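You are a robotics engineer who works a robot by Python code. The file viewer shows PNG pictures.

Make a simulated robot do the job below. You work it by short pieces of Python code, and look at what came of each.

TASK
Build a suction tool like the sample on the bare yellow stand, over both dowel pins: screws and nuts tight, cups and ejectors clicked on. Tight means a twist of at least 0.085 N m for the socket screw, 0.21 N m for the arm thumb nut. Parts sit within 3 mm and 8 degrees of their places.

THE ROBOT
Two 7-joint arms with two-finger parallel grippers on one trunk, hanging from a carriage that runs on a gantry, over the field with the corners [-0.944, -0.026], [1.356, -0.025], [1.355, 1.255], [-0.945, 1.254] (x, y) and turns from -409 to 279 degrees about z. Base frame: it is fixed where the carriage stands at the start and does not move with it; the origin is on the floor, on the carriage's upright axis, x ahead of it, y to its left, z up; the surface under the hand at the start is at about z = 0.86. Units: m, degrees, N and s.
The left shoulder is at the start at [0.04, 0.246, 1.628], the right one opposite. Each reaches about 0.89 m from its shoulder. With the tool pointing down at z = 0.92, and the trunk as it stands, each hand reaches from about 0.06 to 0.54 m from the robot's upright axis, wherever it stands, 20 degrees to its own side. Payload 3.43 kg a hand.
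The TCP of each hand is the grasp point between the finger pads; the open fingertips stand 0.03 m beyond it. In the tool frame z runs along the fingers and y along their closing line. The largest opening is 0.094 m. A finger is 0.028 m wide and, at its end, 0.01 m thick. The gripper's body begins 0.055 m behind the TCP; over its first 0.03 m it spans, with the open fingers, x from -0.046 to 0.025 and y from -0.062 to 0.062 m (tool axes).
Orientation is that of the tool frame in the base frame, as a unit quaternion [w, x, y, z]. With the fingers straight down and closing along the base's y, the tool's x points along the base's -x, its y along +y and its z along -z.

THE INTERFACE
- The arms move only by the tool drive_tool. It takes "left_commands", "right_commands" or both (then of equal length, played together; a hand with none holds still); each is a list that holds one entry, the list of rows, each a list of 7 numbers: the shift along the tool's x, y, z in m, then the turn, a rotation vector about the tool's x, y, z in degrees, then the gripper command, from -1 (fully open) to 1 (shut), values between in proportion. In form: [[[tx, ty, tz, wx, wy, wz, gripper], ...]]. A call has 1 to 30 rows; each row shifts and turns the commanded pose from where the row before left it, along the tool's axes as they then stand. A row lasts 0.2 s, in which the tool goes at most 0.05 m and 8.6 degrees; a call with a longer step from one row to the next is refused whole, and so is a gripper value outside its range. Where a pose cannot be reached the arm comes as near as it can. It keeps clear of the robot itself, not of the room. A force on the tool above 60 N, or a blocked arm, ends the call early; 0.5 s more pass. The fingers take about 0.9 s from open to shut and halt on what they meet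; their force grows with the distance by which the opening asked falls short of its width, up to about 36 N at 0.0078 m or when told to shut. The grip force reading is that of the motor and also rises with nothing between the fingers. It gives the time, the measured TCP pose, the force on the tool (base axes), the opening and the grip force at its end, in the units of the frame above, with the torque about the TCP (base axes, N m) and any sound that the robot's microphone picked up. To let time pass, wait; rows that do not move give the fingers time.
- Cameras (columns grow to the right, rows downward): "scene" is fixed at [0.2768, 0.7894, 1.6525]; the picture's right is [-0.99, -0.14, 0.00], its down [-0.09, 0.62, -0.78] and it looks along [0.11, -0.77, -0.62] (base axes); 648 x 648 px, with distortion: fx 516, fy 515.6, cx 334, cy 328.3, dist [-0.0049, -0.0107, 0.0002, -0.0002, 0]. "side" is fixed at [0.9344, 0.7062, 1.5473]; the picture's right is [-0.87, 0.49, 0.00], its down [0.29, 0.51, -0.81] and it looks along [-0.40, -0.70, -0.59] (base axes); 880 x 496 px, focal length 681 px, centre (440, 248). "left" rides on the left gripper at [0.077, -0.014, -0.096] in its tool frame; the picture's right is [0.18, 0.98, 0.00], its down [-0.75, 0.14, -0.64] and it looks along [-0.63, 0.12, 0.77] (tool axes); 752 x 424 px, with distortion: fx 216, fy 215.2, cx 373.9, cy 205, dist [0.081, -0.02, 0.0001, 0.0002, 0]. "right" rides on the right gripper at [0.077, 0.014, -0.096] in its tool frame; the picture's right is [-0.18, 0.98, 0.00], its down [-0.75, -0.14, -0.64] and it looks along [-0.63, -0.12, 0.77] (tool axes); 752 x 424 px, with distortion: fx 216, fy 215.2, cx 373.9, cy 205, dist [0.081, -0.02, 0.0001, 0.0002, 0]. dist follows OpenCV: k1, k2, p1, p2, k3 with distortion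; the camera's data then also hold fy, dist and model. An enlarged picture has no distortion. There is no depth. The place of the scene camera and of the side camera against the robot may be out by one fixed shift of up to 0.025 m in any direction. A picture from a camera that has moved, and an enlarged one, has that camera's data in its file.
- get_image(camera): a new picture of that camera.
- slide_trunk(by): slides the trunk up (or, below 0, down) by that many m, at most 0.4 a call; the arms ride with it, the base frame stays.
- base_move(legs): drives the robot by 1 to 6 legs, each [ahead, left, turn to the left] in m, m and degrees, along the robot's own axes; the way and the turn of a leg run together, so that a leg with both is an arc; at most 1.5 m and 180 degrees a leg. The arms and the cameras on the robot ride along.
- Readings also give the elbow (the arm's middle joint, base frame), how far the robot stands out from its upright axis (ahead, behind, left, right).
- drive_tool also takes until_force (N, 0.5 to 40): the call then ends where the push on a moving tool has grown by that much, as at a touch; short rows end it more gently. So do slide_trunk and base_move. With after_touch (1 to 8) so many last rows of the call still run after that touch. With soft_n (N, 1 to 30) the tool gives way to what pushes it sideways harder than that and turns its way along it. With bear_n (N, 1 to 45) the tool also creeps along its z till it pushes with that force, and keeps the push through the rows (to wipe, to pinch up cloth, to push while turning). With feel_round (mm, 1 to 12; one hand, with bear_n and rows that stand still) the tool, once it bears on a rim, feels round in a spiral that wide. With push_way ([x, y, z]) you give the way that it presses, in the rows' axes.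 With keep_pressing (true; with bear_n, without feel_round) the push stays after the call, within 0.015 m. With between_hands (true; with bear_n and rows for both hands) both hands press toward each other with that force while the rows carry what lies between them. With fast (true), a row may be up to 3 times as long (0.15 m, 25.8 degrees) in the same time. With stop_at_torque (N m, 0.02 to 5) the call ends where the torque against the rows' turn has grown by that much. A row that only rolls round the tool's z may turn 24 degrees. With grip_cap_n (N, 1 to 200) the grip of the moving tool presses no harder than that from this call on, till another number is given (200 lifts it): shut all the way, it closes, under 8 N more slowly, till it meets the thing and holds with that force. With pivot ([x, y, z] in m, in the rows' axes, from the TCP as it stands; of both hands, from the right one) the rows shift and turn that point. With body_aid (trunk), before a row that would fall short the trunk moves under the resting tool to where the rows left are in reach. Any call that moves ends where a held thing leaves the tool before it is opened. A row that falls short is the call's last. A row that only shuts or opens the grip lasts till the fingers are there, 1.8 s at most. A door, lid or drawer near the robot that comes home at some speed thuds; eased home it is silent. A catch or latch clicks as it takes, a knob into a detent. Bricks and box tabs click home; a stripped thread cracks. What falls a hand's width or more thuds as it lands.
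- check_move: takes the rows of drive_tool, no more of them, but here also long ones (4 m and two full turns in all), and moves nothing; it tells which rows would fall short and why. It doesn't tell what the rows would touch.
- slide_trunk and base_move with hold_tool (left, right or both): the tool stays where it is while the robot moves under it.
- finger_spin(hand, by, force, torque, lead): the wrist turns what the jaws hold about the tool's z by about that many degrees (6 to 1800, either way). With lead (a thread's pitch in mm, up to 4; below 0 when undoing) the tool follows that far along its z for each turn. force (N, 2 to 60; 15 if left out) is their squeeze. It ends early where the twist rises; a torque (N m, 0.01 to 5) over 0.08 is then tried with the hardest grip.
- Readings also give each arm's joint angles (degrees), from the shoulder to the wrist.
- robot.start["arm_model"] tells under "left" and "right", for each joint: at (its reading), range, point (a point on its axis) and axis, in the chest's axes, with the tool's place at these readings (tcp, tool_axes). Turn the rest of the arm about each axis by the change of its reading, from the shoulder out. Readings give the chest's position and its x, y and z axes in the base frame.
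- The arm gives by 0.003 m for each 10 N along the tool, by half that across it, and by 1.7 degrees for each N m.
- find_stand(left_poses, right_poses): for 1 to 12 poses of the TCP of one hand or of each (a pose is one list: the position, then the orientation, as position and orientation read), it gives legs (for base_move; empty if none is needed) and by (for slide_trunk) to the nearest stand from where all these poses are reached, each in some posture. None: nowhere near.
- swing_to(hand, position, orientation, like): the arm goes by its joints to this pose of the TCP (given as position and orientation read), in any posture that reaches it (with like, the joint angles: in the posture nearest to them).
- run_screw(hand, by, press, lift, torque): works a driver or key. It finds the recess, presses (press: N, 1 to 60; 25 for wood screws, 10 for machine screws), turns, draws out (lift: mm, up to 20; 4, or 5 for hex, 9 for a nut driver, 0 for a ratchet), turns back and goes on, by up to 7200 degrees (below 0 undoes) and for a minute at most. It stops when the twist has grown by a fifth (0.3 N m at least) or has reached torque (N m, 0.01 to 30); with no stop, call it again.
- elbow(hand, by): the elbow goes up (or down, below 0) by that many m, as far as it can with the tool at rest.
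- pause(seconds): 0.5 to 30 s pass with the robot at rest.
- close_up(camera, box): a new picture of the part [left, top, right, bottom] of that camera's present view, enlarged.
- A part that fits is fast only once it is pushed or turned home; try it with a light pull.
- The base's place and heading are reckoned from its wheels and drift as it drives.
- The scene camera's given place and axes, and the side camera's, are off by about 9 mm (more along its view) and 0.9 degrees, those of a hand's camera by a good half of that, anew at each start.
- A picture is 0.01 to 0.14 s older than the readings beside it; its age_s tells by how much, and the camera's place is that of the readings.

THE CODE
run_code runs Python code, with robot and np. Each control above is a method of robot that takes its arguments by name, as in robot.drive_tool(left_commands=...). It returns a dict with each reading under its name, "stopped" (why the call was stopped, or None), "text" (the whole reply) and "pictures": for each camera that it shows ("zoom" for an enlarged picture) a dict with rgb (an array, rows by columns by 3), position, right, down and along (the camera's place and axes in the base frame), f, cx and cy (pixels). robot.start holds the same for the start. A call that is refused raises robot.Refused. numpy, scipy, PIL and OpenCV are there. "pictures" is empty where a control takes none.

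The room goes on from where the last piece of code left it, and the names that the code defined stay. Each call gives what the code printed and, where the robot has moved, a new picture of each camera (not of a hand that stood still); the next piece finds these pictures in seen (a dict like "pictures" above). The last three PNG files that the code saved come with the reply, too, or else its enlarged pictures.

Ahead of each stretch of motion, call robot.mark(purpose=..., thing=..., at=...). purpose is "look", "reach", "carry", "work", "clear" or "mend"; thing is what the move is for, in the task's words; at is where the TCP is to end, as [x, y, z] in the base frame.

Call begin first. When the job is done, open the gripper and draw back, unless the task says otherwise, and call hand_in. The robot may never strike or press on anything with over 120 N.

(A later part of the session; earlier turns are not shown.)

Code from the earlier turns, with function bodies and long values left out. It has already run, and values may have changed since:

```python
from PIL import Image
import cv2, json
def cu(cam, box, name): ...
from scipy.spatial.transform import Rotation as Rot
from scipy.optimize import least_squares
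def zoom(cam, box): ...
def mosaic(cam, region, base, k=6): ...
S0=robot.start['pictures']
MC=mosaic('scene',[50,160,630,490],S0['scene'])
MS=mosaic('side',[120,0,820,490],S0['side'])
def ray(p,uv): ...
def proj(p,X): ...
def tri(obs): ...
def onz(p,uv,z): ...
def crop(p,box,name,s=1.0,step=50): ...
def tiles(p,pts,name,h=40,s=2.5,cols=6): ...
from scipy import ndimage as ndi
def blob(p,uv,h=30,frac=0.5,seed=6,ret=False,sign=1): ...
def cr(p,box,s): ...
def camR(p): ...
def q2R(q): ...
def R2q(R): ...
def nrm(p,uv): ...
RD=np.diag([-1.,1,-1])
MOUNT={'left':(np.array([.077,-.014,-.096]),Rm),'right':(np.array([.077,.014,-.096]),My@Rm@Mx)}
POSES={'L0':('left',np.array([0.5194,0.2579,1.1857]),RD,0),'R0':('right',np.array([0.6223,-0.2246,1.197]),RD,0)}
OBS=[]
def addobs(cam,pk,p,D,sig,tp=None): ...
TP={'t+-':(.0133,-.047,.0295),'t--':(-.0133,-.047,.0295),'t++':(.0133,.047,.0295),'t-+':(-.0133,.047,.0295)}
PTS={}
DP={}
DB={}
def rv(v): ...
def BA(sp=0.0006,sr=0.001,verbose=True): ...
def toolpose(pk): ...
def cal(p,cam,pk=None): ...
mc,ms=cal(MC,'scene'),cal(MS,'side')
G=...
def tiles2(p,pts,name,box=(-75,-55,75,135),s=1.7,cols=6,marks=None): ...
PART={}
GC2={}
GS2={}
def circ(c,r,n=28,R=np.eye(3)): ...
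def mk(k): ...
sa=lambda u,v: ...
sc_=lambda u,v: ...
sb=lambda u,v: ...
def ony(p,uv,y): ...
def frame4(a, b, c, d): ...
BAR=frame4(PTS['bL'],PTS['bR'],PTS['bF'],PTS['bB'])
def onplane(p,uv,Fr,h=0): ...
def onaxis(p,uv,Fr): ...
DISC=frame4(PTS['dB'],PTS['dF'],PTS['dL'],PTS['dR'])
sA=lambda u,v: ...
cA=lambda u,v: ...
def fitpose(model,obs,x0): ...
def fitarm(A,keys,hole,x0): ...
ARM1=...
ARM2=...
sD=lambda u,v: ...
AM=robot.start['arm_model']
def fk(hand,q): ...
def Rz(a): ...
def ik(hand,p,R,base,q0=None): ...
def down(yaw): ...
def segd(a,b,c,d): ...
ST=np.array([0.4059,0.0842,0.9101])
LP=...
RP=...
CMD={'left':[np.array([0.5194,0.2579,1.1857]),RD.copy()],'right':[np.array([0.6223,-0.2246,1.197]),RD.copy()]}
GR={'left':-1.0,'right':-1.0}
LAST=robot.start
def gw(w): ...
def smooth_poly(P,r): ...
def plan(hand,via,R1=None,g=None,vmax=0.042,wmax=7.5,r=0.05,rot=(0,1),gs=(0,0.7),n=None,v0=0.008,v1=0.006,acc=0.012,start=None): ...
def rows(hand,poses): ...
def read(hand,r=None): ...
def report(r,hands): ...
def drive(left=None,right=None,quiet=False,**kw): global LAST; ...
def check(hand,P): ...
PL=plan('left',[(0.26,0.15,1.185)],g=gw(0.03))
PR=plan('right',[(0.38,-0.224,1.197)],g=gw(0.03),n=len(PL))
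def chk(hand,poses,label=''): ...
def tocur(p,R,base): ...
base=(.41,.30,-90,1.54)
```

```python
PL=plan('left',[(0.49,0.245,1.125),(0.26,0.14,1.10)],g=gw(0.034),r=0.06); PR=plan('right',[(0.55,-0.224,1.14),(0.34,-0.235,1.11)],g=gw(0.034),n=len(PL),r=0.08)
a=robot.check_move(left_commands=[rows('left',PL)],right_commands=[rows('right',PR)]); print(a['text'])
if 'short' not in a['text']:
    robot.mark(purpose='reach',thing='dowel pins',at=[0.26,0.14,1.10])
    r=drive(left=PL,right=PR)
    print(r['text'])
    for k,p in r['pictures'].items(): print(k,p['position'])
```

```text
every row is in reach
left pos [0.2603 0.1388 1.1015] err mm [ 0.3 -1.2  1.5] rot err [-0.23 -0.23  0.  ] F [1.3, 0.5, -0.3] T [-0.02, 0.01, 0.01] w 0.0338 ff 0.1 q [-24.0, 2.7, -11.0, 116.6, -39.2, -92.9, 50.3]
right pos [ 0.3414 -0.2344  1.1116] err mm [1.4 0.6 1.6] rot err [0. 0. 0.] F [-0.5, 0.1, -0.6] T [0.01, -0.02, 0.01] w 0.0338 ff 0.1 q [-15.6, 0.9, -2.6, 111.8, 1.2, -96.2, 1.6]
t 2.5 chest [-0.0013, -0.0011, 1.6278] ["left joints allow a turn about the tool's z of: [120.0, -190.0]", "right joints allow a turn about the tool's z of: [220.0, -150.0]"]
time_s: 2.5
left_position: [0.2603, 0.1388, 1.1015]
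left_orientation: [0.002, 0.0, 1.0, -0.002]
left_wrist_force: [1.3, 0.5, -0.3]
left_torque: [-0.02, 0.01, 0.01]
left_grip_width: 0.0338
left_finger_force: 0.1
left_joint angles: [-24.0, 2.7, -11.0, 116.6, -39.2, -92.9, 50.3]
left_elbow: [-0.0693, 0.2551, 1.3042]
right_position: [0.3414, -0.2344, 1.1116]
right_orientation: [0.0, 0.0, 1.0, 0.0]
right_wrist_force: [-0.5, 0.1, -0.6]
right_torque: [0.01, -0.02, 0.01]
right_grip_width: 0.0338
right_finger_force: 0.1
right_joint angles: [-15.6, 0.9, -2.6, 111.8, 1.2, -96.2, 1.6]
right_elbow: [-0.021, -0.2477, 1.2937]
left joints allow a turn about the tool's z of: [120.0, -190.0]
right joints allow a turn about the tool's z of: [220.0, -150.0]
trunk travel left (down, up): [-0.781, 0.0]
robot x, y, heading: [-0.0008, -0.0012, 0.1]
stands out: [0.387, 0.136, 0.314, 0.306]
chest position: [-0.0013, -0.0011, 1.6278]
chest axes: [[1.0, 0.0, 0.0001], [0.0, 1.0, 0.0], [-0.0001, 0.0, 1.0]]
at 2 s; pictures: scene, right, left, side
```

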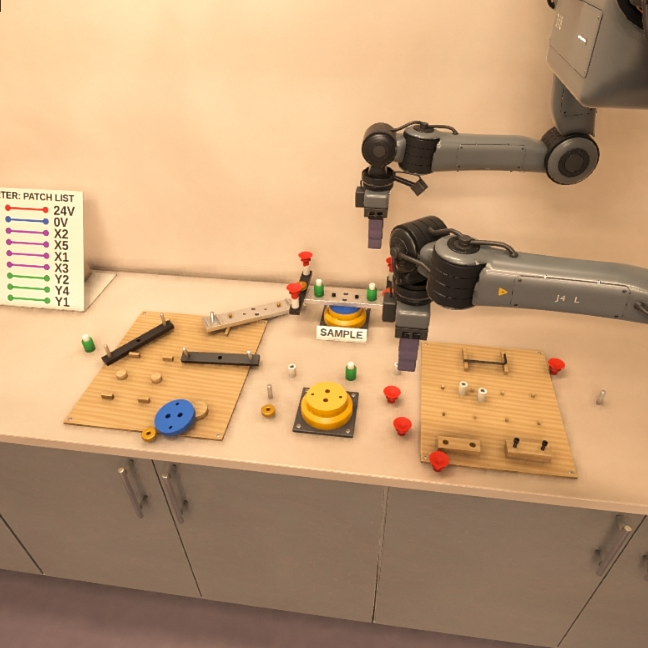

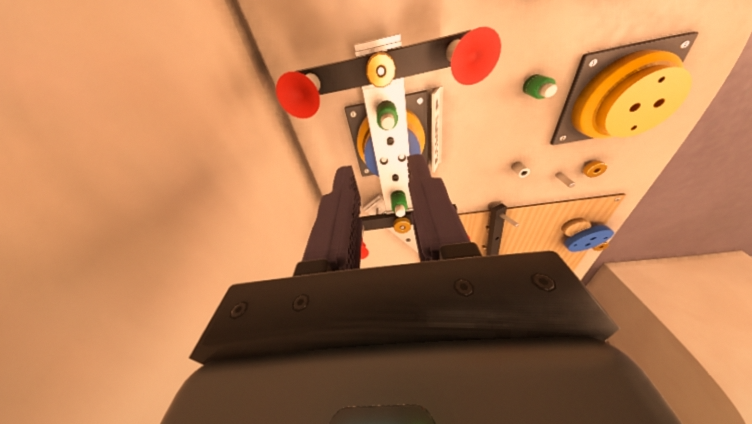

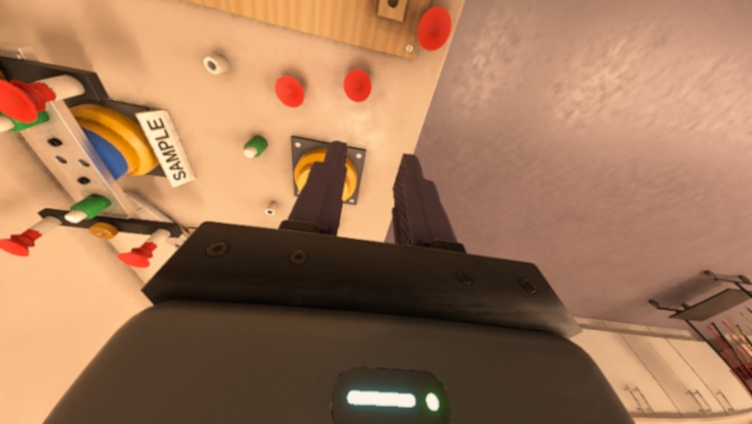

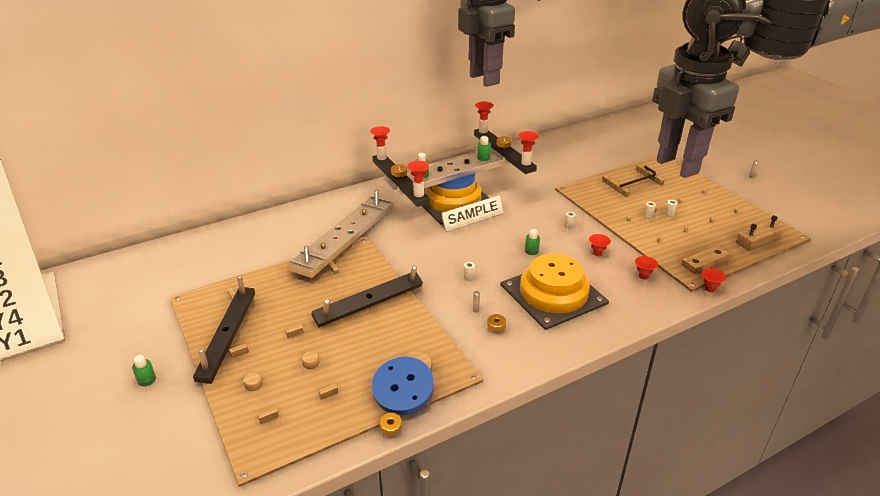

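```python
def snap(cam): return robot.get_image(camera=cam)['pictures'][cam]
def zoom_at(cam,X,pk=None,k=6,base=None):
    b=base or S0[cam]; H,W=b['rgb'].shape[:2]
    u,v=proj(cal(b,cam,pk),X); bw,bh=W/k,H/k
    x=np.clip(u-bw/2,0,W-bw); y=np.clip(v-bh/2,0,H-bh)
    return cal(zoom(cam,[x,y,x+bw,y+bh]),cam,pk)
def samp(img,uv):
    return np.stack([ndi.map_coordinates(img[...,c],[uv[...,1],uv[...,0]],order=1,mode='nearest') for c in range(3)],-1)
def circfit(p,X,r,R=np.eye(3),rng=20,n=48,arc=None):
    # image shift of a known circle; returns the image of its centre and a score
    C=proj(p,circ(X,r,n,R)); c=proj(p,X)
    T=np.roll(C,-1,0)-np.roll(C,1,0); N=np.stack([T[:,1],-T[:,0]],1); N/=np.linalg.norm(N,axis=1)[:,None]
    if arc is not None: C,N=C[arc],N[arc]
    img=ndi.gaussian_filter(p['rgb'].astype(float),(0.8,0.8,0))
    def score(S):
        P=C[None]+S[:,None]; g=np.linalg.norm(samp(img,P+N*1.2)-samp(img,P-N*1.2),axis=-1); return np.sqrt(g).mean(1),g
    a=np.arange(-rng,rng+.1,1.); S=np.stack(np.meshgrid(a,a),-1).reshape(-1,2); s=S[score(S)[0].argmax()]
    # refine by edge positions along the normals
    t=np.arange(-3,3.01,.25)
    for it in range(2):
        P=(C+s)[:,None]+N[:,None]*t[None,:,None]; g=np.linalg.norm(samp(img,P+N[:,None]*.7)-samp(img,P-N[:,None]*.7),axis=-1)
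        w=np.maximum(g-0.6*g.max(1)[:,None],0); e=(w*t).sum(1)/(w.sum(1)+1e-9); ok=g.max(1)>6
        if ok.sum()<8: return c+s,0,9
        A=np.c_[N,np.ones(len(N))][ok]
        f=least_squares(lambda x:A@x-e[ok],np.zeros(3),loss='soft_l1',f_scale=.3); s=s+f.x[:2]
    return c+s,float(ok.mean()),float(np.sqrt(np.mean(f.fun**2)))
RAD={'hF':.0054,'hB':.0054,'hL':.0032,'hR':.0032,'smB':.006,'smF':.006,'w1':.00625,'w2':.00625,'dL':.0056,'dR':.0056,'dB':.0036,'dF':.0036,'bB':.006,'bF':.006,'bL':.0039,'bR':.0039,'a1h':.0052,'a2h':.0052}
NR={'d':DISC[1],'b':BAR[1],'a1':ARM1[1],'a2':ARM2[1]}
def findlm(p,k,rng=20):
    X=PTS[k]
    if k in RAD:
        R=NR.get(k[:2],NR.get(k[0],np.eye(3))); return circfit(p,X,RAD[k],R,rng)
    uv,ok,e=circfit(p,X,.0038,rng=rng)
    # slot: dark line along x
    L=proj(p,X+np.linspace(-1,1,9)[:,None]*[.0026,0,0])-proj(p,X); w=proj(p,X+[0,.0011,0])-proj(p,X); en=proj(p,X+[.0034,0,0])-proj(p,X)
    img=ndi.gaussian_filter(p['rgb'].astype(float),(0.6,0.6,0)); a=np.arange(-5,5.1,.5); S=uv+np.stack(np.meshgrid(a,a),-1).reshape(-1,2)
    g=lambda P:samp(img,P).sum(-1)
    sc=((g(S[:,None]+L+w)+g(S[:,None]+L-w))/2-g(S[:,None]+L)).mean(1); s=S[sc.argmax()]
    h=int(np.linalg.norm(en)*1.0)+1
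    try: s2=blob(p,s,h=max(h,4),frac=.45,seed=1)
    except Exception: return s,0,9
    return s2,float(sc.max()>60),float(np.linalg.norm(s2-s)/3)
def look(hand,names,pk,base=1,add=True,rng=20,show='a.png',pose=None):
    if pk not in POSES:
        p,R=pose or read(hand); POSES[pk]=(hand,p.copy(),R.copy(),base)
    ims=[];out={}
    for k in names:
        u,v=proj(cal(S0[hand],hand,pk),PTS[k])
        if not(4<u<748 and 4<v<420): print(k,'outside'); continue
        z=zoom_at(hand,PTS[k],pk); uv,ok,e=findlm(z,k,rng); good=ok>.85 and e<.9
        print(k,(uv-proj(z,PTS[k])).round(1),round(ok,2),round(e,2),'' if good else 'REJ')
        if good and add: OBS.append((hand,pk,k,nrm(z,uv),0.5/z['f'],None))
        if good: out[k]=(z,uv)
        t=cr(z,(uv[0]-40,uv[1]-40,uv[0]+40.001,uv[1]+40.001),2); cv2.drawMarker(t,(80,80),(0,255,0) if good else (255,0,0),0,10,1); cv2.putText(t,k,(3,155),0,.5,(255,255,255),1); ims.append(t)
    if show and ims: Image.fromarray(np.hstack(ims)).save(show)
    return out
o=look('left',['st_br','st_fr','st_fl','RB_fl','smB','smF'],'L1',base=0,rng=12)
o=look('right',['st_br','st_fr','st_bl','hF','hB','hL','hR','smB','smF','LB_fr','dL','dR'],'R1',base=0,show='b.png',rng=12)
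ZL1=zoom('left',[280,125,480,238]);ZR1=zoom('right',[280,135,480,248])
Image.fromarray(np.vstack([cr(ZL1,(0,0,752,424),1.5),cr(ZR1,(0,0,752,424),1.5)])).save('c.png')
```

```text
st_br [-7.8  0.8] 1.0 0.04 
st_fr [-8.   0.6] 1.0 0.22 
st_fl [-6.4  0.2] 1.0 0.1 
RB_fl [-10.8   2.6] 1.0 0.35 
smB [-8.5  4.3] 1.0 0.29 
smF [-8.4  4. ] 1.0 0.26 
st_br [-4.4 11.8] 1.0 0.11 
st_fr [-5.2 11.3] 1.0 0.21 
st_bl [-2.5  7.2] 1.0 0.22 
hF [-5.1 11.7] 1.0 0.17 
hB [-4.9 11.4] 1.0 0.16 
hL [-4.2 10.1] 1.0 0.13 
hR [-5.2 12.5] 1.0 0.13 
smB [2.7 9.3] 1.0 0.22 
smF [2.7 9.4] 1.0 0.36 
LB_fr [-1.3  6.6] 1.0 0.22 
dL [-0.5  5.4] 1.0 0.16 
dR [-0.6  5.7] 1.0 0.14
at 2 s; pictures: a.png, b.png, c.png
```

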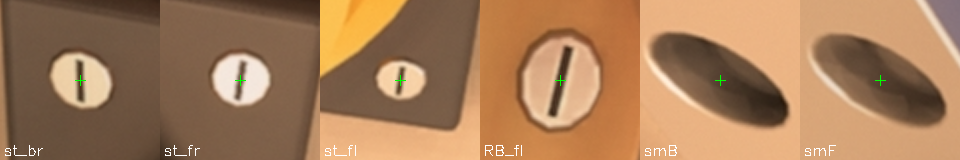

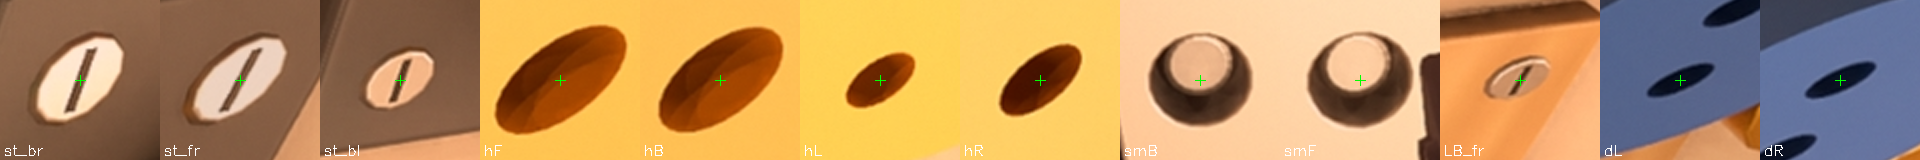

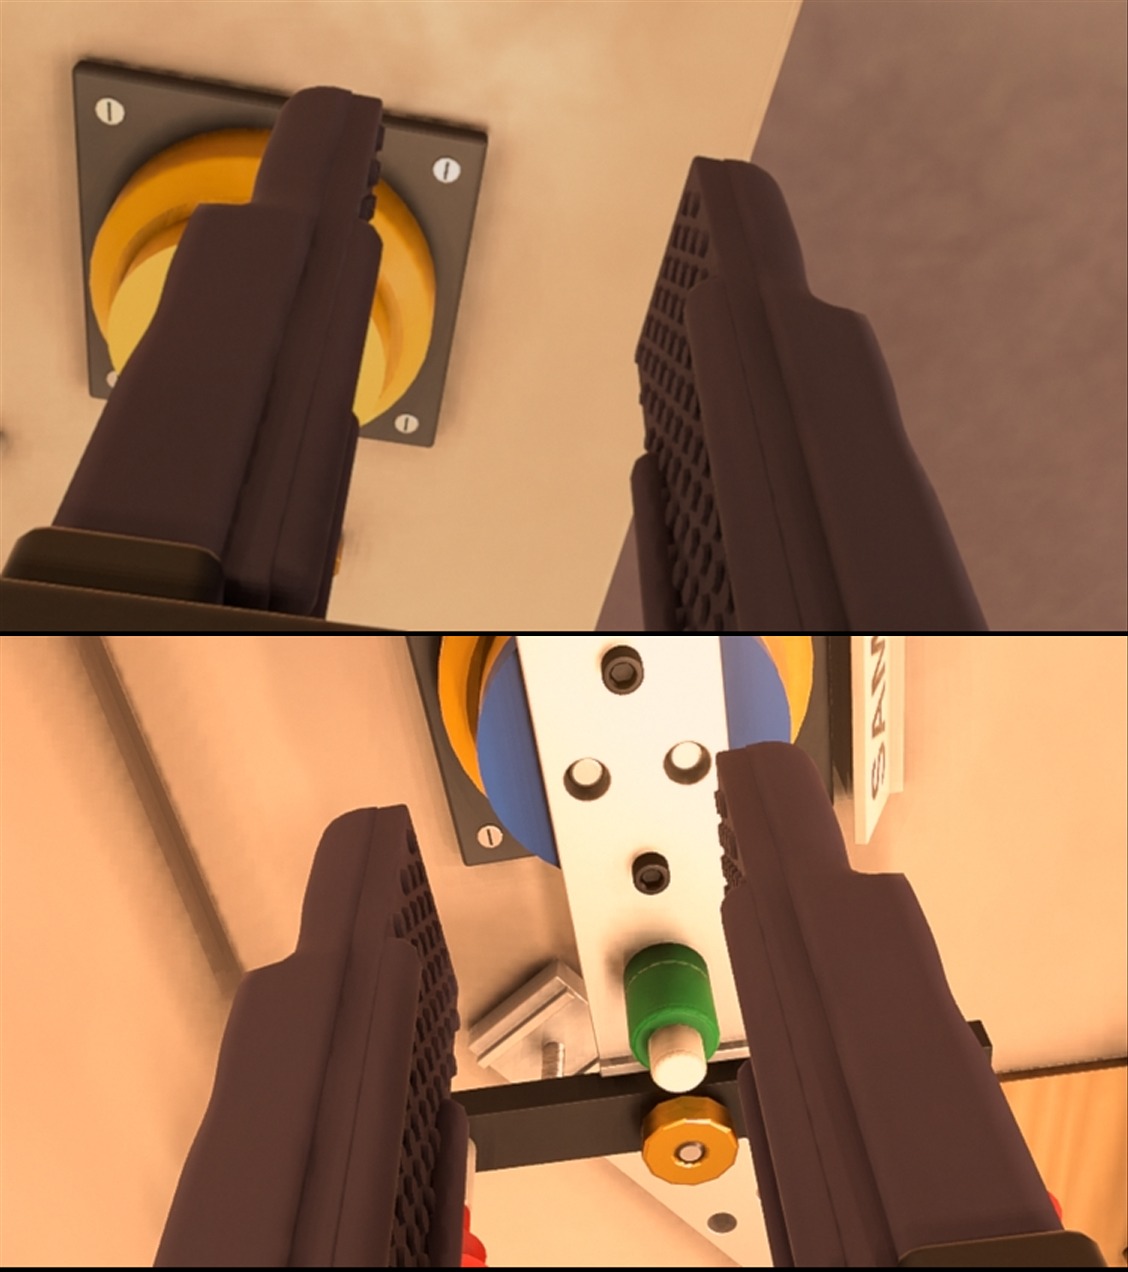

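```python
for s_ in('+-','--','++','-+'):
    t=np.array(TP['t'+s_]); t[1]=np.sign(t[1])*0.0169; TP['t'+s_+'34']=tuple(t)
addobs('left','L1',ZL1,{'t+-34':np.array((382,98))/1.5,'t++34':np.array((696,156))/1.5,'t-+34':np.array((635,360))/1.5},1.2,'L1')
addobs('right','R1',ZR1,{'t+-34':np.array((406,168))/1.5,'t++34':np.array((717,117))/1.5},1.2,'R1')
CMDLOG={'L1':(CMD['left'][0].copy(),CMD['left'][1].copy()),'R1':(CMD['right'][0].copy(),CMD['right'][1].copy())}
s=BA(sp=0.0007,sr=0.003)
for k in POSES:
    p,R=toolpose(k); print(k,p.round(4),np.degrees(Rot.from_matrix(R@RD.T).as_rotvec()).round(2),(DP[k][:3]*1000).round(1))
for k in['hF','hB','hL','hR','LB_fl','LB_br','RB_br']: print(k,PTS[k].round(4))
for h in('left','right'):
    t,R,_=fk(h,LAST[h+'_joint angles']); print(h,(t+LAST['chest position']).round(4),np.degrees(Rot.from_matrix(R@RD.T).as_rotvec()).round(2))
for h in('left','right'):
    p=seen[h]; R=camR(p)@MOUNT[h][1].T; print(h,(p['position']-R@MOUNT[h][0]).round(4),np.degrees(Rot.from_matrix(R@RD.T).as_rotvec()).round(2))
```

```text
rms 0.3964668758283387 ft [ 0.0005  0.0008 -0.0001]
  big left L1 t-+34 [ 0.7 -3.5]
scene [13.3  1.1 -3.7] [ 0.21 -0.08  0.33]
side [14.5 -3.2 -7.6] [-0.06 -0.24  0.04]
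left [-6.3  2.4 -0.5] [ 0.51  0.04 -0.22]
right [ 1.2 -5.4  3. ] [ 0.41  0.14 -0.16]
{}
L0 [0.5193 0.2572 1.1858] [-0.07  0.05 -0.03] [-0.1 -0.7  0.1]
R0 [ 0.6231 -0.2243  1.1967] [ 0.03 -0.    0.05] [ 0.8  0.3 -0.3]
L1 [0.2601 0.1392 1.1018] [-0.17 -0.22 -0.02] [-0.2  0.4  0.3]
R1 [ 0.3409 -0.2344  1.1116] [-0.04  0.08  0.03] [-0.5 -0.   0. ]
hF [0.4062 0.0958 0.9106]
hB [0.4062 0.0709 0.9106]
hL [0.434  0.0833 0.9106]
hR [0.3782 0.0833 0.9106]
LB_fl [0.9142 0.1731 0.8676]
LB_br [ 0.6055 -0.1858  0.8676]
RB_br [-0.0521 -0.156   0.8676]
left [0.2583 0.1386 1.1016] [-0.25 -0.25 -0.01]
right [ 0.3398 -0.2355  1.1109] [-0.04  0.02 -0.04]
left [0.2591 0.1399 1.1023] [-0.16 -0.22 -0.05]
right [ 0.3401 -0.2345  1.1119] [-0.09  0.09 -0.06]
at 2 s; pictures: none, as the robot has not moved
```

```python
robot.mark(purpose='reach',thing='dowel pins',at=[0.55,0.04,1.10])
r=robot.base_move(legs=[[0.0864,0.5576,-90]]); LAST=r
print(r['text'])
x,y,hd=r['robot x, y, heading']
if abs(x-.41)<.04 and abs(y-.3)<.04:
    robot.mark(purpose='reach',thing='dowel pins',at=[0.55,0.04,1.015])
    r=robot.slide_trunk(by=-0.085); LAST=r; print(r['text'])
```

```text
time_s: 6.8
left_position: [0.5527, 0.0428, 1.1011]
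left_orientation: [-0.001, 0.708, 0.706, -0.002]
left_wrist_force: [0.4, -0.6, 0.2]
left_torque: [-0.01, -0.03, -0.02]
left_grip_width: 0.0338
left_finger_force: 0.1
left_joint angles: [-24.0, 2.6, -10.8, 116.5, -39.3, -93.0, 50.1]
left_elbow: [0.6694, 0.3726, 1.3059]
right_position: [0.1781, -0.0386, 1.1112]
right_orientation: [-0.001, 0.708, 0.706, 0.0]
right_wrist_force: [0.0, -0.2, 0.3]
right_torque: [-0.04, 0.02, -0.01]
right_grip_width: 0.0338
right_finger_force: 0.1
right_joint angles: [-15.6, 0.9, -2.6, 111.8, 1.2, -96.3, 1.6]
right_elbow: [0.1635, 0.3243, 1.2916]
trunk travel left (down, up): [-0.781, 0.0]
robot x, y, heading: [0.4125, 0.3014, -89.7]
stands out: [0.387, 0.136, 0.313, 0.306]
chest position: [0.4127, 0.3022, 1.6285]
chest axes: [[-0.0008, -1.0, 0.0001], [1.0, -0.0008, -0.0001], [0.0001, 0.0001, 1.0]]
cut short: leg 1
time_s: 8.4
left_position: [0.5539, 0.0439, 1.0173]
left_orientation: [0.0, 0.708, 0.706, -0.002]
left_wrist_force: [0.4, -0.9, 0.0]
left_torque: [0.02, 0.01, -0.01]
left_grip_width: 0.0338
left_finger_force: 0.0
left_joint angles: [-24.0, 2.7, -10.9, 116.5, -39.0, -92.9, 50.0]
left_elbow: [0.6669, 0.3724, 1.2204]
right_position: [0.1778, -0.0385, 1.0263]
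right_orientation: [-0.001, 0.708, 0.706, 0.001]
right_wrist_force: [0.0, 0.6, 0.1]
right_torque: [0.0, -0.04, 0.0]
right_grip_width: 0.0338
right_finger_force: 0.0
right_joint angles: [-15.5, 0.9, -2.6, 111.8, 1.2, -96.3, 1.6]
right_elbow: [0.1648, 0.324, 1.2084]
trunk travel left (down, up): [-0.696, 0.085]
robot x, y, heading: [0.4127, 0.3014, -89.8]
stands out: [0.387, 0.136, 0.314, 0.306]
chest position: [0.4134, 0.3024, 1.5432]
chest axes: [[-0.0011, -1.0, 0.0], [1.0, -0.0011, 0.0002], [-0.0002, 0.0, 1.0]]
at 8 s; pictures: scene, right, left, side
```

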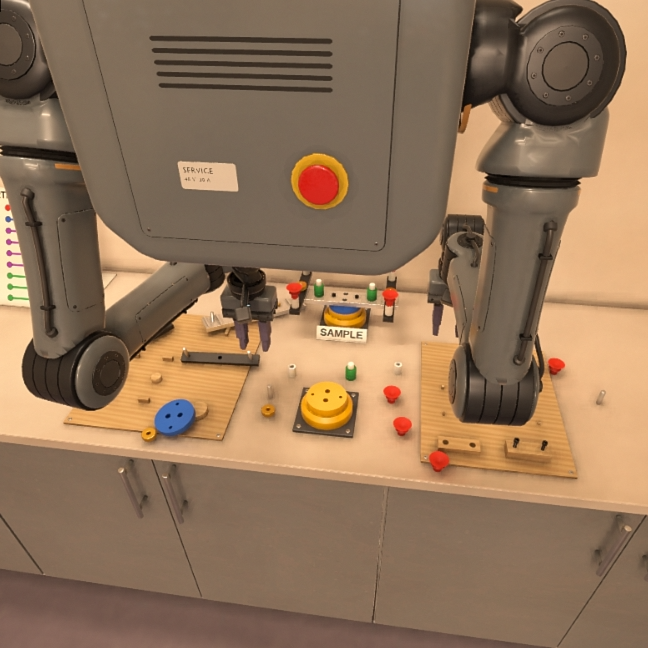

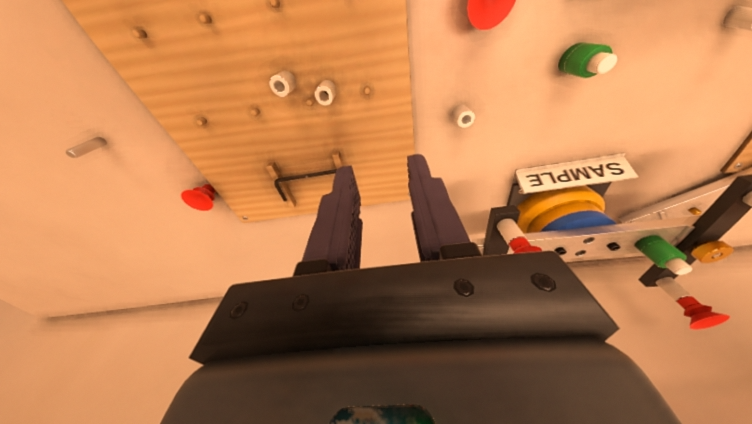

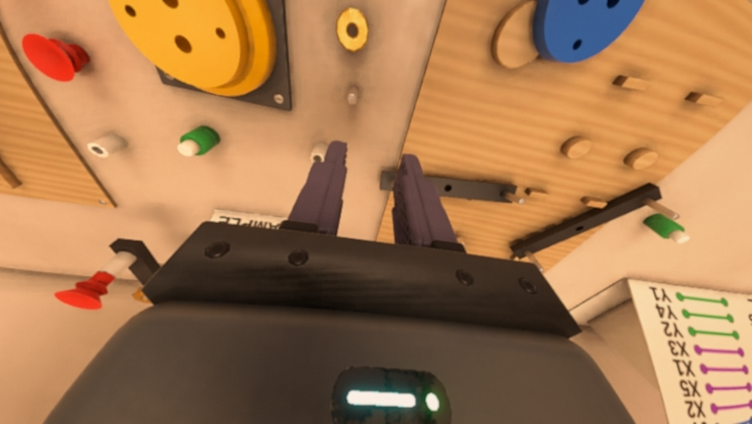

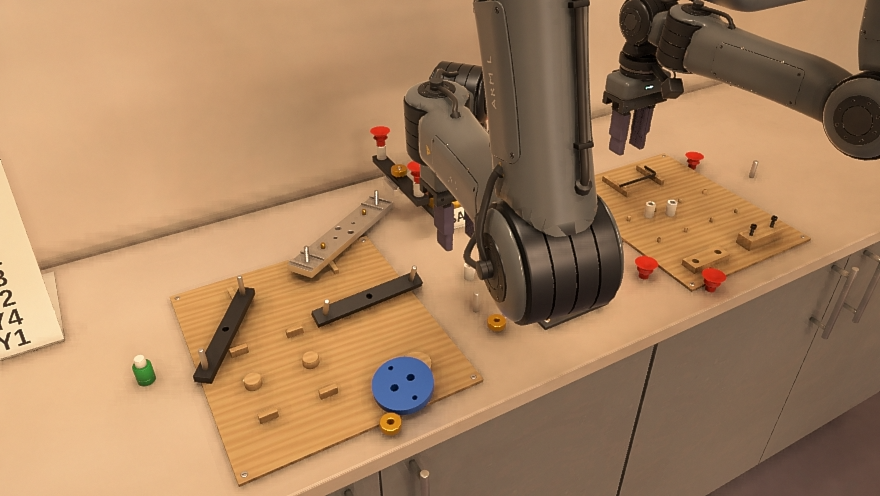

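```python
o=look('left',['st_bl','hB','hL','hR','a2h','a1h','dB'],'L2',base=1,rng=30)
o=look('right',['RB_br','smB','smF'],'R2',base=1,show='b.png',rng=30)
s=BA(sp=0.0007,sr=0.003)
for k in POSES:
    p,R=toolpose(k); print(k,p.round(4),np.degrees(Rot.from_matrix(R@(RD if POSES[k][3]==0 else down(90)).T).as_rotvec()).round(2),(DP[k][:3]*1000).round(1))
```

```text
st_bl [  9.4 -11. ] 1.0 0.25 
hB [ 12.4 -16.6] 1.0 0.3 
hL [ 13.3 -17.1] 1.0 0.16 
hR [ 14.5 -18.7] 1.0 0.22 
a2h [ 8. -7.] 1.0 0.25 
a1h [ 9.6 -3.5] 1.0 0.27 
dB [ 15.1 -12.3] 1.0 0.07 
RB_br [-6.4 -6.1] 1.0 0.07 
smB [-15.8  -3.9] 1.0 0.26 
smF [-17.   -3.6] 1.0 0.33 
rms 0.3849616914408933 ft [ 0.0005  0.0008 -0.    ]
  big left L1 t-+34 [ 0.7 -3.5]
scene [12.4  2.4 -3.1] [ 0.21 -0.12  0.31]
side [15.  -1.6 -7. ] [-0.07 -0.27  0.02]
left [-6.3  2.4 -0.7] [ 0.55  0.04 -0.27]
right [ 1.4 -5.5  2.7] [ 0.39  0.21 -0.21]
{1: array([-0.0003, -0.0011,  0.0005])}
L0 [0.5193 0.2576 1.1856] [-0.01  0.02 -0.02] [-0.1 -0.3 -0.1]
R0 [ 0.6236 -0.2244  1.1965] [-0.02  0.   -0.  ] [ 1.3  0.2 -0.5]
L1 [0.2599 0.1394 1.1016] [-0.11 -0.19 -0.03] [-0.4  0.6  0.1]
R1 [ 0.3409 -0.2348  1.1112] [-0.07  0.1  -0.02] [-0.5 -0.4 -0.4]
L2 [0.5531 0.0423 1.0177] [-0.17  0.27 -0.12] [-0.5 -0.6  0.4]
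R2 [ 0.1781 -0.0391  1.0269] [ 0.15 -0.08  0.05] [0.5 0.6 0.6]
at 8 s; pictures: a.png, b.png
```

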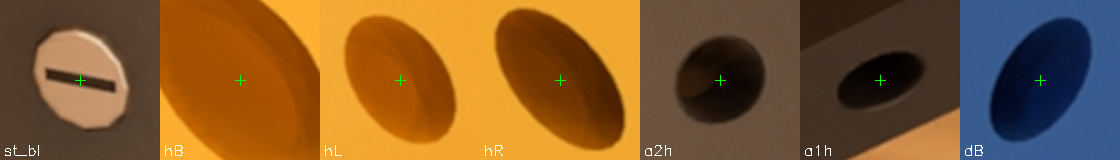

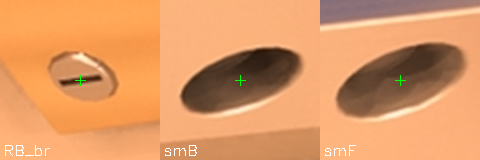

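```python
def refresh():
    global mc,ms,ST,BAR,DISC,ARM1,ARM2
    mc,ms=cal(MC,'scene'),cal(MS,'side')
    for k in G: PART[k]=tri([(mc,GC2[k]),(ms,GS2[k])])[0]
    ST=(PTS['hF']+PTS['hB']+PTS['hL']+PTS['hR'])/4
    BAR=frame4(PTS['bL'],PTS['bR'],PTS['bF'],PTS['bB']); DISC=frame4(PTS['dB'],PTS['dF'],PTS['dL'],PTS['dR'])
refresh(); print(ST,{k:v.round(4) for k,v in PART.items()})
def toworld(p,R):
    B=DB[1]; Rb=rv([0,0,B[2]]); c0=np.array([.39,.09,0]); return Rb@(p-c0)+c0+[B[0],B[1],0],Rb@R
def rerr(R,R0): return np.degrees(Rot.from_matrix(R@R0.T).as_rotvec()).round(2)
def report(r,hands):
    if r['stopped']: print('STOPPED:',r['stopped'])
    for h in hands:
        p,R=toworld(*read(h,r))
        print(h,'pos',p.round(4),'err',((p-CMD[h][0])*1000).round(1),rerr(R,CMD[h][1]),'F',r[h+'_wrist_force'],'T',r[h+'_torque'],'w',r[h+'_grip_width'],'ff',r[h+'_finger_force'],'q',np.round(r[h+'_joint angles']).astype(int).tolist())
    ex=[l for l in r['text'].split('\n') if not l.startswith(('left_','right_','time_s','trunk travel','robot x','stands out','chest ','left joints','right joints'))]
    print('t',r['time_s'],'cz',r['chest position'][2],ex)
CMD['left']=[toolpose('L2')[0],down(90-0.05)]; CMD['right']=[toolpose('R2')[0],down(90-0.0)]
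def go(hand,P,purpose,thing,**kw):
    if not any(k in kw for k in('nocheck',)):
        a=robot.check_move(**{hand+'_commands':[rows(hand,P[:30])]})
        if 'short' in a['text']: raise RuntimeError(a['text'])
    kw.pop('nocheck',None)
    robot.mark(purpose=purpose,thing=thing,at=[round(float(x),4) for x in P[-1][0]])
    return drive(**{hand:P},**kw)
g=PART['pin1']+[0,0,0.03-0.013]
r=go('left',plan('left',[g+[0,0,.05],g],down(90),g=gw(.028),r=.03,vmax=.03),'reach','first dowel pin')
```

```text
[0.40605763 0.08351248 0.90982732] {'pin1': array([0.5299, 0.0567, 0.8957]), 'pin2': array([-0.1473, -0.0153,  0.8958]), 'nut1': array([0.5232, 0.1026, 0.8746]), 'nut2': array([0.7373, 0.1942, 0.875 ]), 'sl1': array([ 0.498 , -0.0166,  0.8854]), 'sl2': array([ 0.2685, -0.0544,  0.8853]), 'sl3': array([ 0.1315, -0.0045,  0.8912]), 'sl4': array([0.0941, 0.0101, 0.8918]), 'ej1': array([ 0.3696, -0.0259,  0.9011]), 'ej2': array([ 0.987 , -0.0399,  0.9004]), 'cup1': array([0.2774, 0.0334, 0.8876]), 'cup2': array([0.2536, 0.1173, 0.8877]), 'cup3': array([0.1856, 0.1922, 0.8876]), 'cup4': array([-0.0738, -0.0992,  0.8878]), 'sc1': array([0.0468, 0.143 , 0.9054]), 'sc2': array([-0.0029,  0.1431,  0.9054])}
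left pos [0.5297 0.0548 0.9118] err [-0.2 -1.9 -0.9] [-0.08  0.24 -0.13] F [0.2, -0.8, -0.2] T [0.03, -0.01, -0.01] w 0.0277 ff 0.0 q [-14, 18, -32, 98, -27, -74, 62]
t 10.0 cz 1.5431 []
at 10 s; pictures: scene, left, side
```

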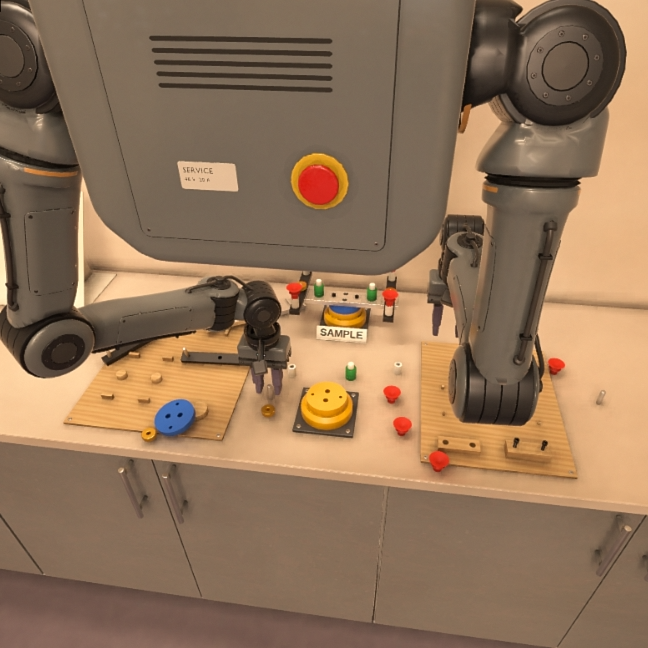

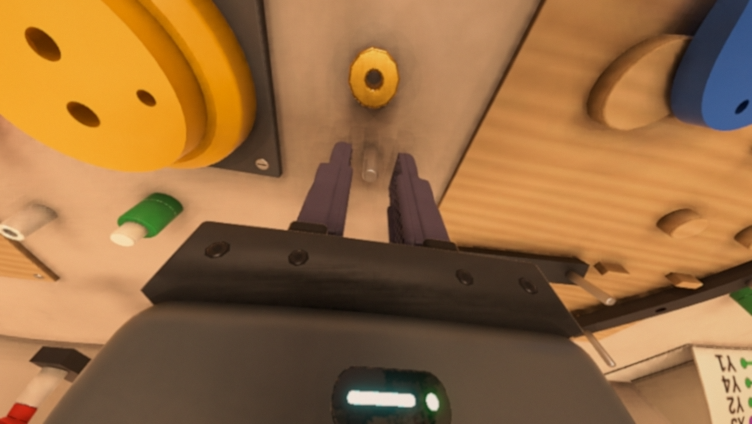

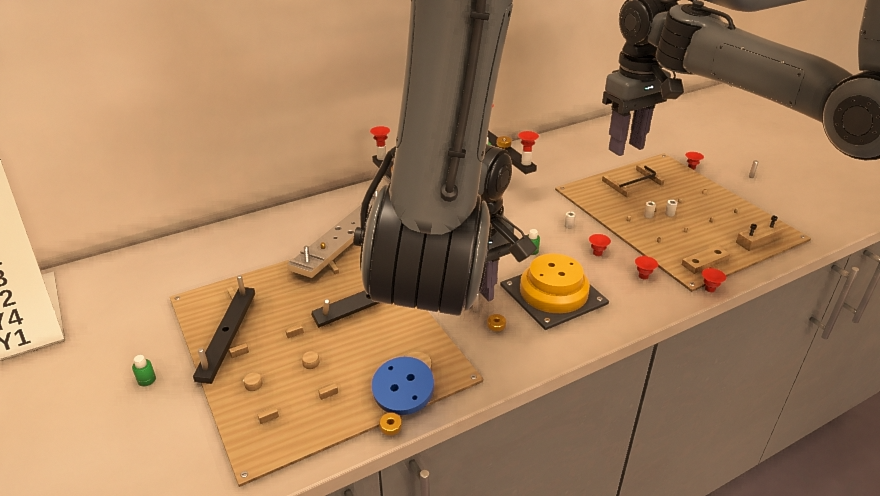

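```python
o=look('left',['st_bl','hF','hB','hL','dB'],'L3',base=1,rng=30)
s=BA(sp=0.0007,sr=0.002); refresh()
p,R=toolpose('L3'); print(p.round(4),rerr(R,down(90)),(DP['L3'][:3]*1000).round(1),(p-CMD['left'][0]).round(4))
def draw(z,curves,name,s=1.5,col=(0,255,255),box=None):
    H,W=z['rgb'].shape[:2]; box=box or (0,0,W,H)
    t=cr(z,box,s)
    for c in curves:
        for a in (proj(z,np.atleast_2d(c))-box[:2])*s:
            if abs(a).max()<5000: cv2.circle(t,(int(round(a[0]*8)),int(round(a[1]*8))),7,col,-1,cv2.LINE_AA,3)
    if name: Image.fromarray(t).save(name)
    return t
def fingers(p,R,w):
    out=[]
    for sy in(-1,1):
        x=np.linspace(-.0138,.0138,8); out.append(p+np.stack([x,0*x+sy*(w/2+.0008),0*x+.0295],1)@R.T)
    return out
z=zoom_at('left',PART['pin1']-[0,0,.012],'L3')
draw(z,mk('pin1')+fingers(p,R,LAST['left_grip_width']),'b.png')
print('pin in tool',R.T@(PART['pin1']-p))
zc=zoom_at('scene',PART['pin1']); draw(zc,mk('pin1')+fingers(p,R,LAST['left_grip_width']),'c.png')
```

```text
st_bl [-12.8   0.7] 1.0 0.56 
hF [-23.7  -0.2] 1.0 0.41 
hB [-22.8   0.6] 1.0 0.31 
hL [-21.8   0.6] 1.0 0.19 
dB [-18.8   3.8] 1.0 0.31 
rms 0.3778541787826112 ft [ 0.0005  0.0008 -0.    ]
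  big left L1 t-+34 [ 0.7 -3.5]
scene [12.4  2.3 -3.2] [ 0.21 -0.12  0.31]
side [14.9 -1.7 -7.1] [-0.07 -0.27  0.03]
left [-6.4  2.4 -0.7] [ 0.56  0.04 -0.26]
right [ 1.4 -5.5  2.7] [ 0.41  0.18 -0.22]
{1: array([ 0.0005, -0.001 ,  0.0012])}
[0.5311 0.0551 0.9117] [-0.08  0.22 -0.06] [ 0.6  0.2 -0.1] [ 0.0012 -0.0016 -0.001 ]
pin in tool [ 0.00158185 -0.00112193  0.01594855]
at 10 s; pictures: a.png, b.png, c.png
```

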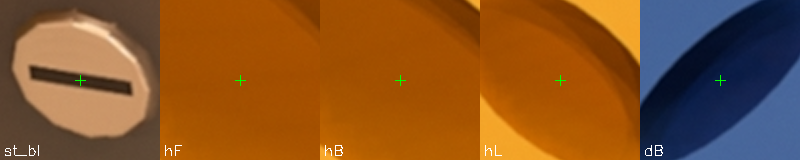

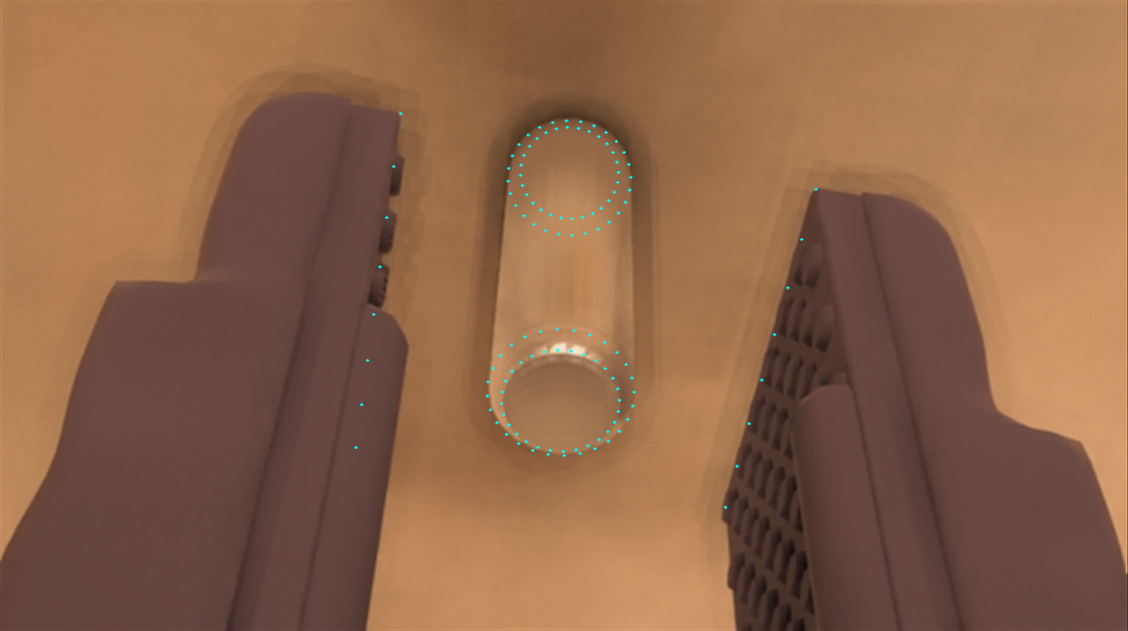

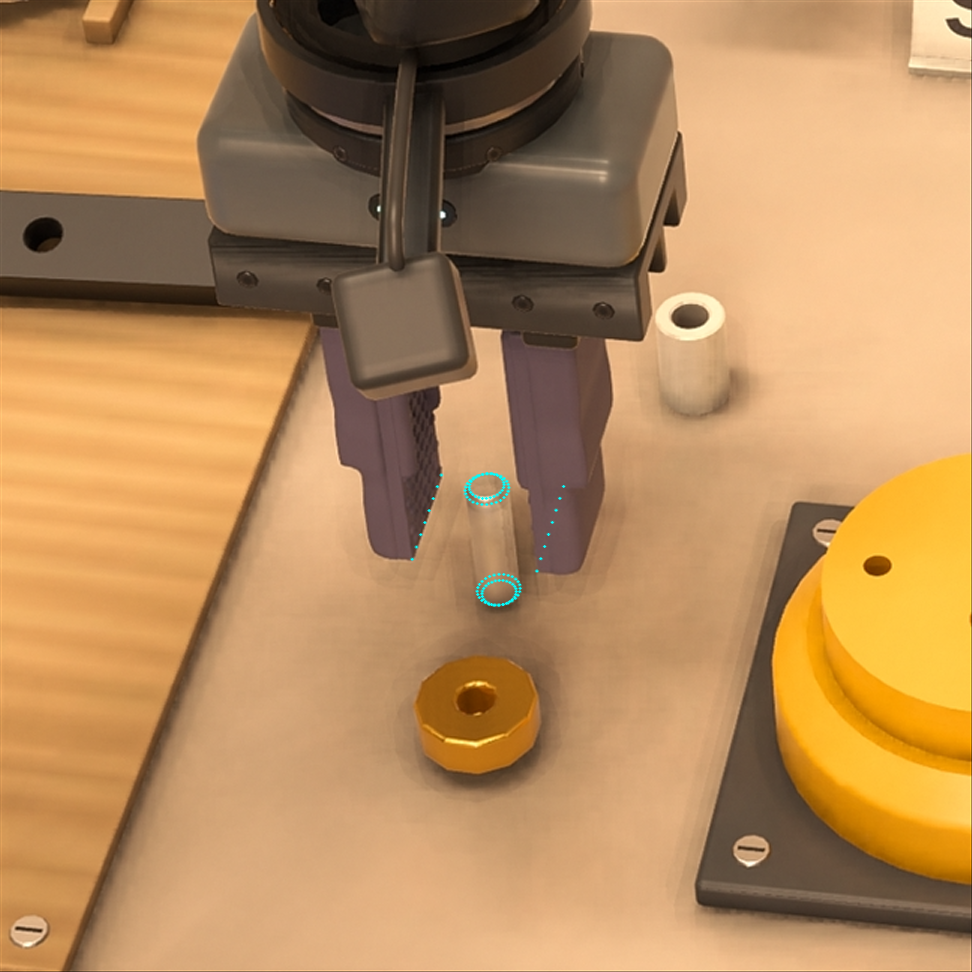

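```python
NPK=[10]
def locate(hand,names,rng=30,show='a.png',keep=True,quiet=False):
    NPK[0]+=1; pk=hand[0].upper()+str(NPK[0])
    import io,contextlib
    buf=io.StringIO()
    with contextlib.redirect_stdout(buf): o=look(hand,names,pk,base=1,add=False,rng=rng,show=show)
    p0,R0=toworld(*read(hand))
    def res(x,o):
        r=list(x[:3]/0.0008)+list(x[3:]/0.002)
        for k,(z,uv) in o.items(): r+=list((proj(cal(z,hand,(p0+x[:3],rv(x[3:])@R0)),PTS[k])-uv)/0.7)
        return np.array(r)
    while True:
        s=least_squares(res,np.zeros(6),args=(o,),loss='soft_l1',x_scale=.001)
        e=np.abs(s.fun[6:].reshape(-1,2)).max(1) if o else np.zeros(0)
        if len(e) and e.max()>4: k=list(o)[e.argmax()]; print('drop',k,e.max().round(1)); o.pop(k)
        else: break
    p,R=p0+s.x[:3],rv(s.x[3:])@R0
    if keep and len(o)>=3:
        for k,(z,uv) in o.items(): OBS.append((hand,pk,k,nrm(z,uv),0.6/z['f'],None))
        Rb=rv([0,0,DB[1][2]]); DP[pk]=np.r_[Rb.T@s.x[:3],Rb.T@s.x[3:]]
    else: POSES.pop(pk)
    if not quiet: print(pk,'used',{k:round(float(v),1) for k,v in zip(o,e)},'\n  true',p.round(4),'vs read',(s.x[:3]*1000).round(1),'vs cmd',((p-CMD[hand][0])*1000).round(2),rerr(R,CMD[hand][1]))
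    return p,R
CMD['left']=[toolpose('L3')[0],CMD['left'][1]]
tgt=CMD['left'][0].copy(); tgt[:2]=PART['pin1'][:2]; R=CMD['left'][1]
r=go('left',[(tgt,R,gw(.022)),(tgt,R,gw(.016)),(tgt,R,1.0)],'reach','first dowel pin')
p,R=locate('left',['st_bl','hF','hB','hL','dB'])
z=zoom_at('left',PART['pin1']-[0,0,.012],(p,R))
t=draw(z,mk('pin1')+fingers(p,R,LAST['left_grip_width']),'b.png')
```

```text
left pos [0.5306 0.0568 0.9113] err [ 0.7  0.1 -0.4] [-0.08  0.24 -0.09] F [0.0, -0.7, -0.4] T [-0.02, -0.01, 0.0] w 0.0085 ff 36.0 q [-14, 18, -33, 98, -27, -74, 63]
t 11.3 cz 1.5431 []
L11 used {'st_bl': 0.1, 'hF': 0.3, 'hB': 0.4, 'hL': 0.3, 'dB': 0.1} 
  true [0.5295 0.0573 0.912 ] vs read [-1.1  0.6  0.7] vs cmd [-0.4   0.63  0.27] [-0.12  0.24 -0.09]
at 11 s; pictures: scene, left, side, a.png, b.png
```

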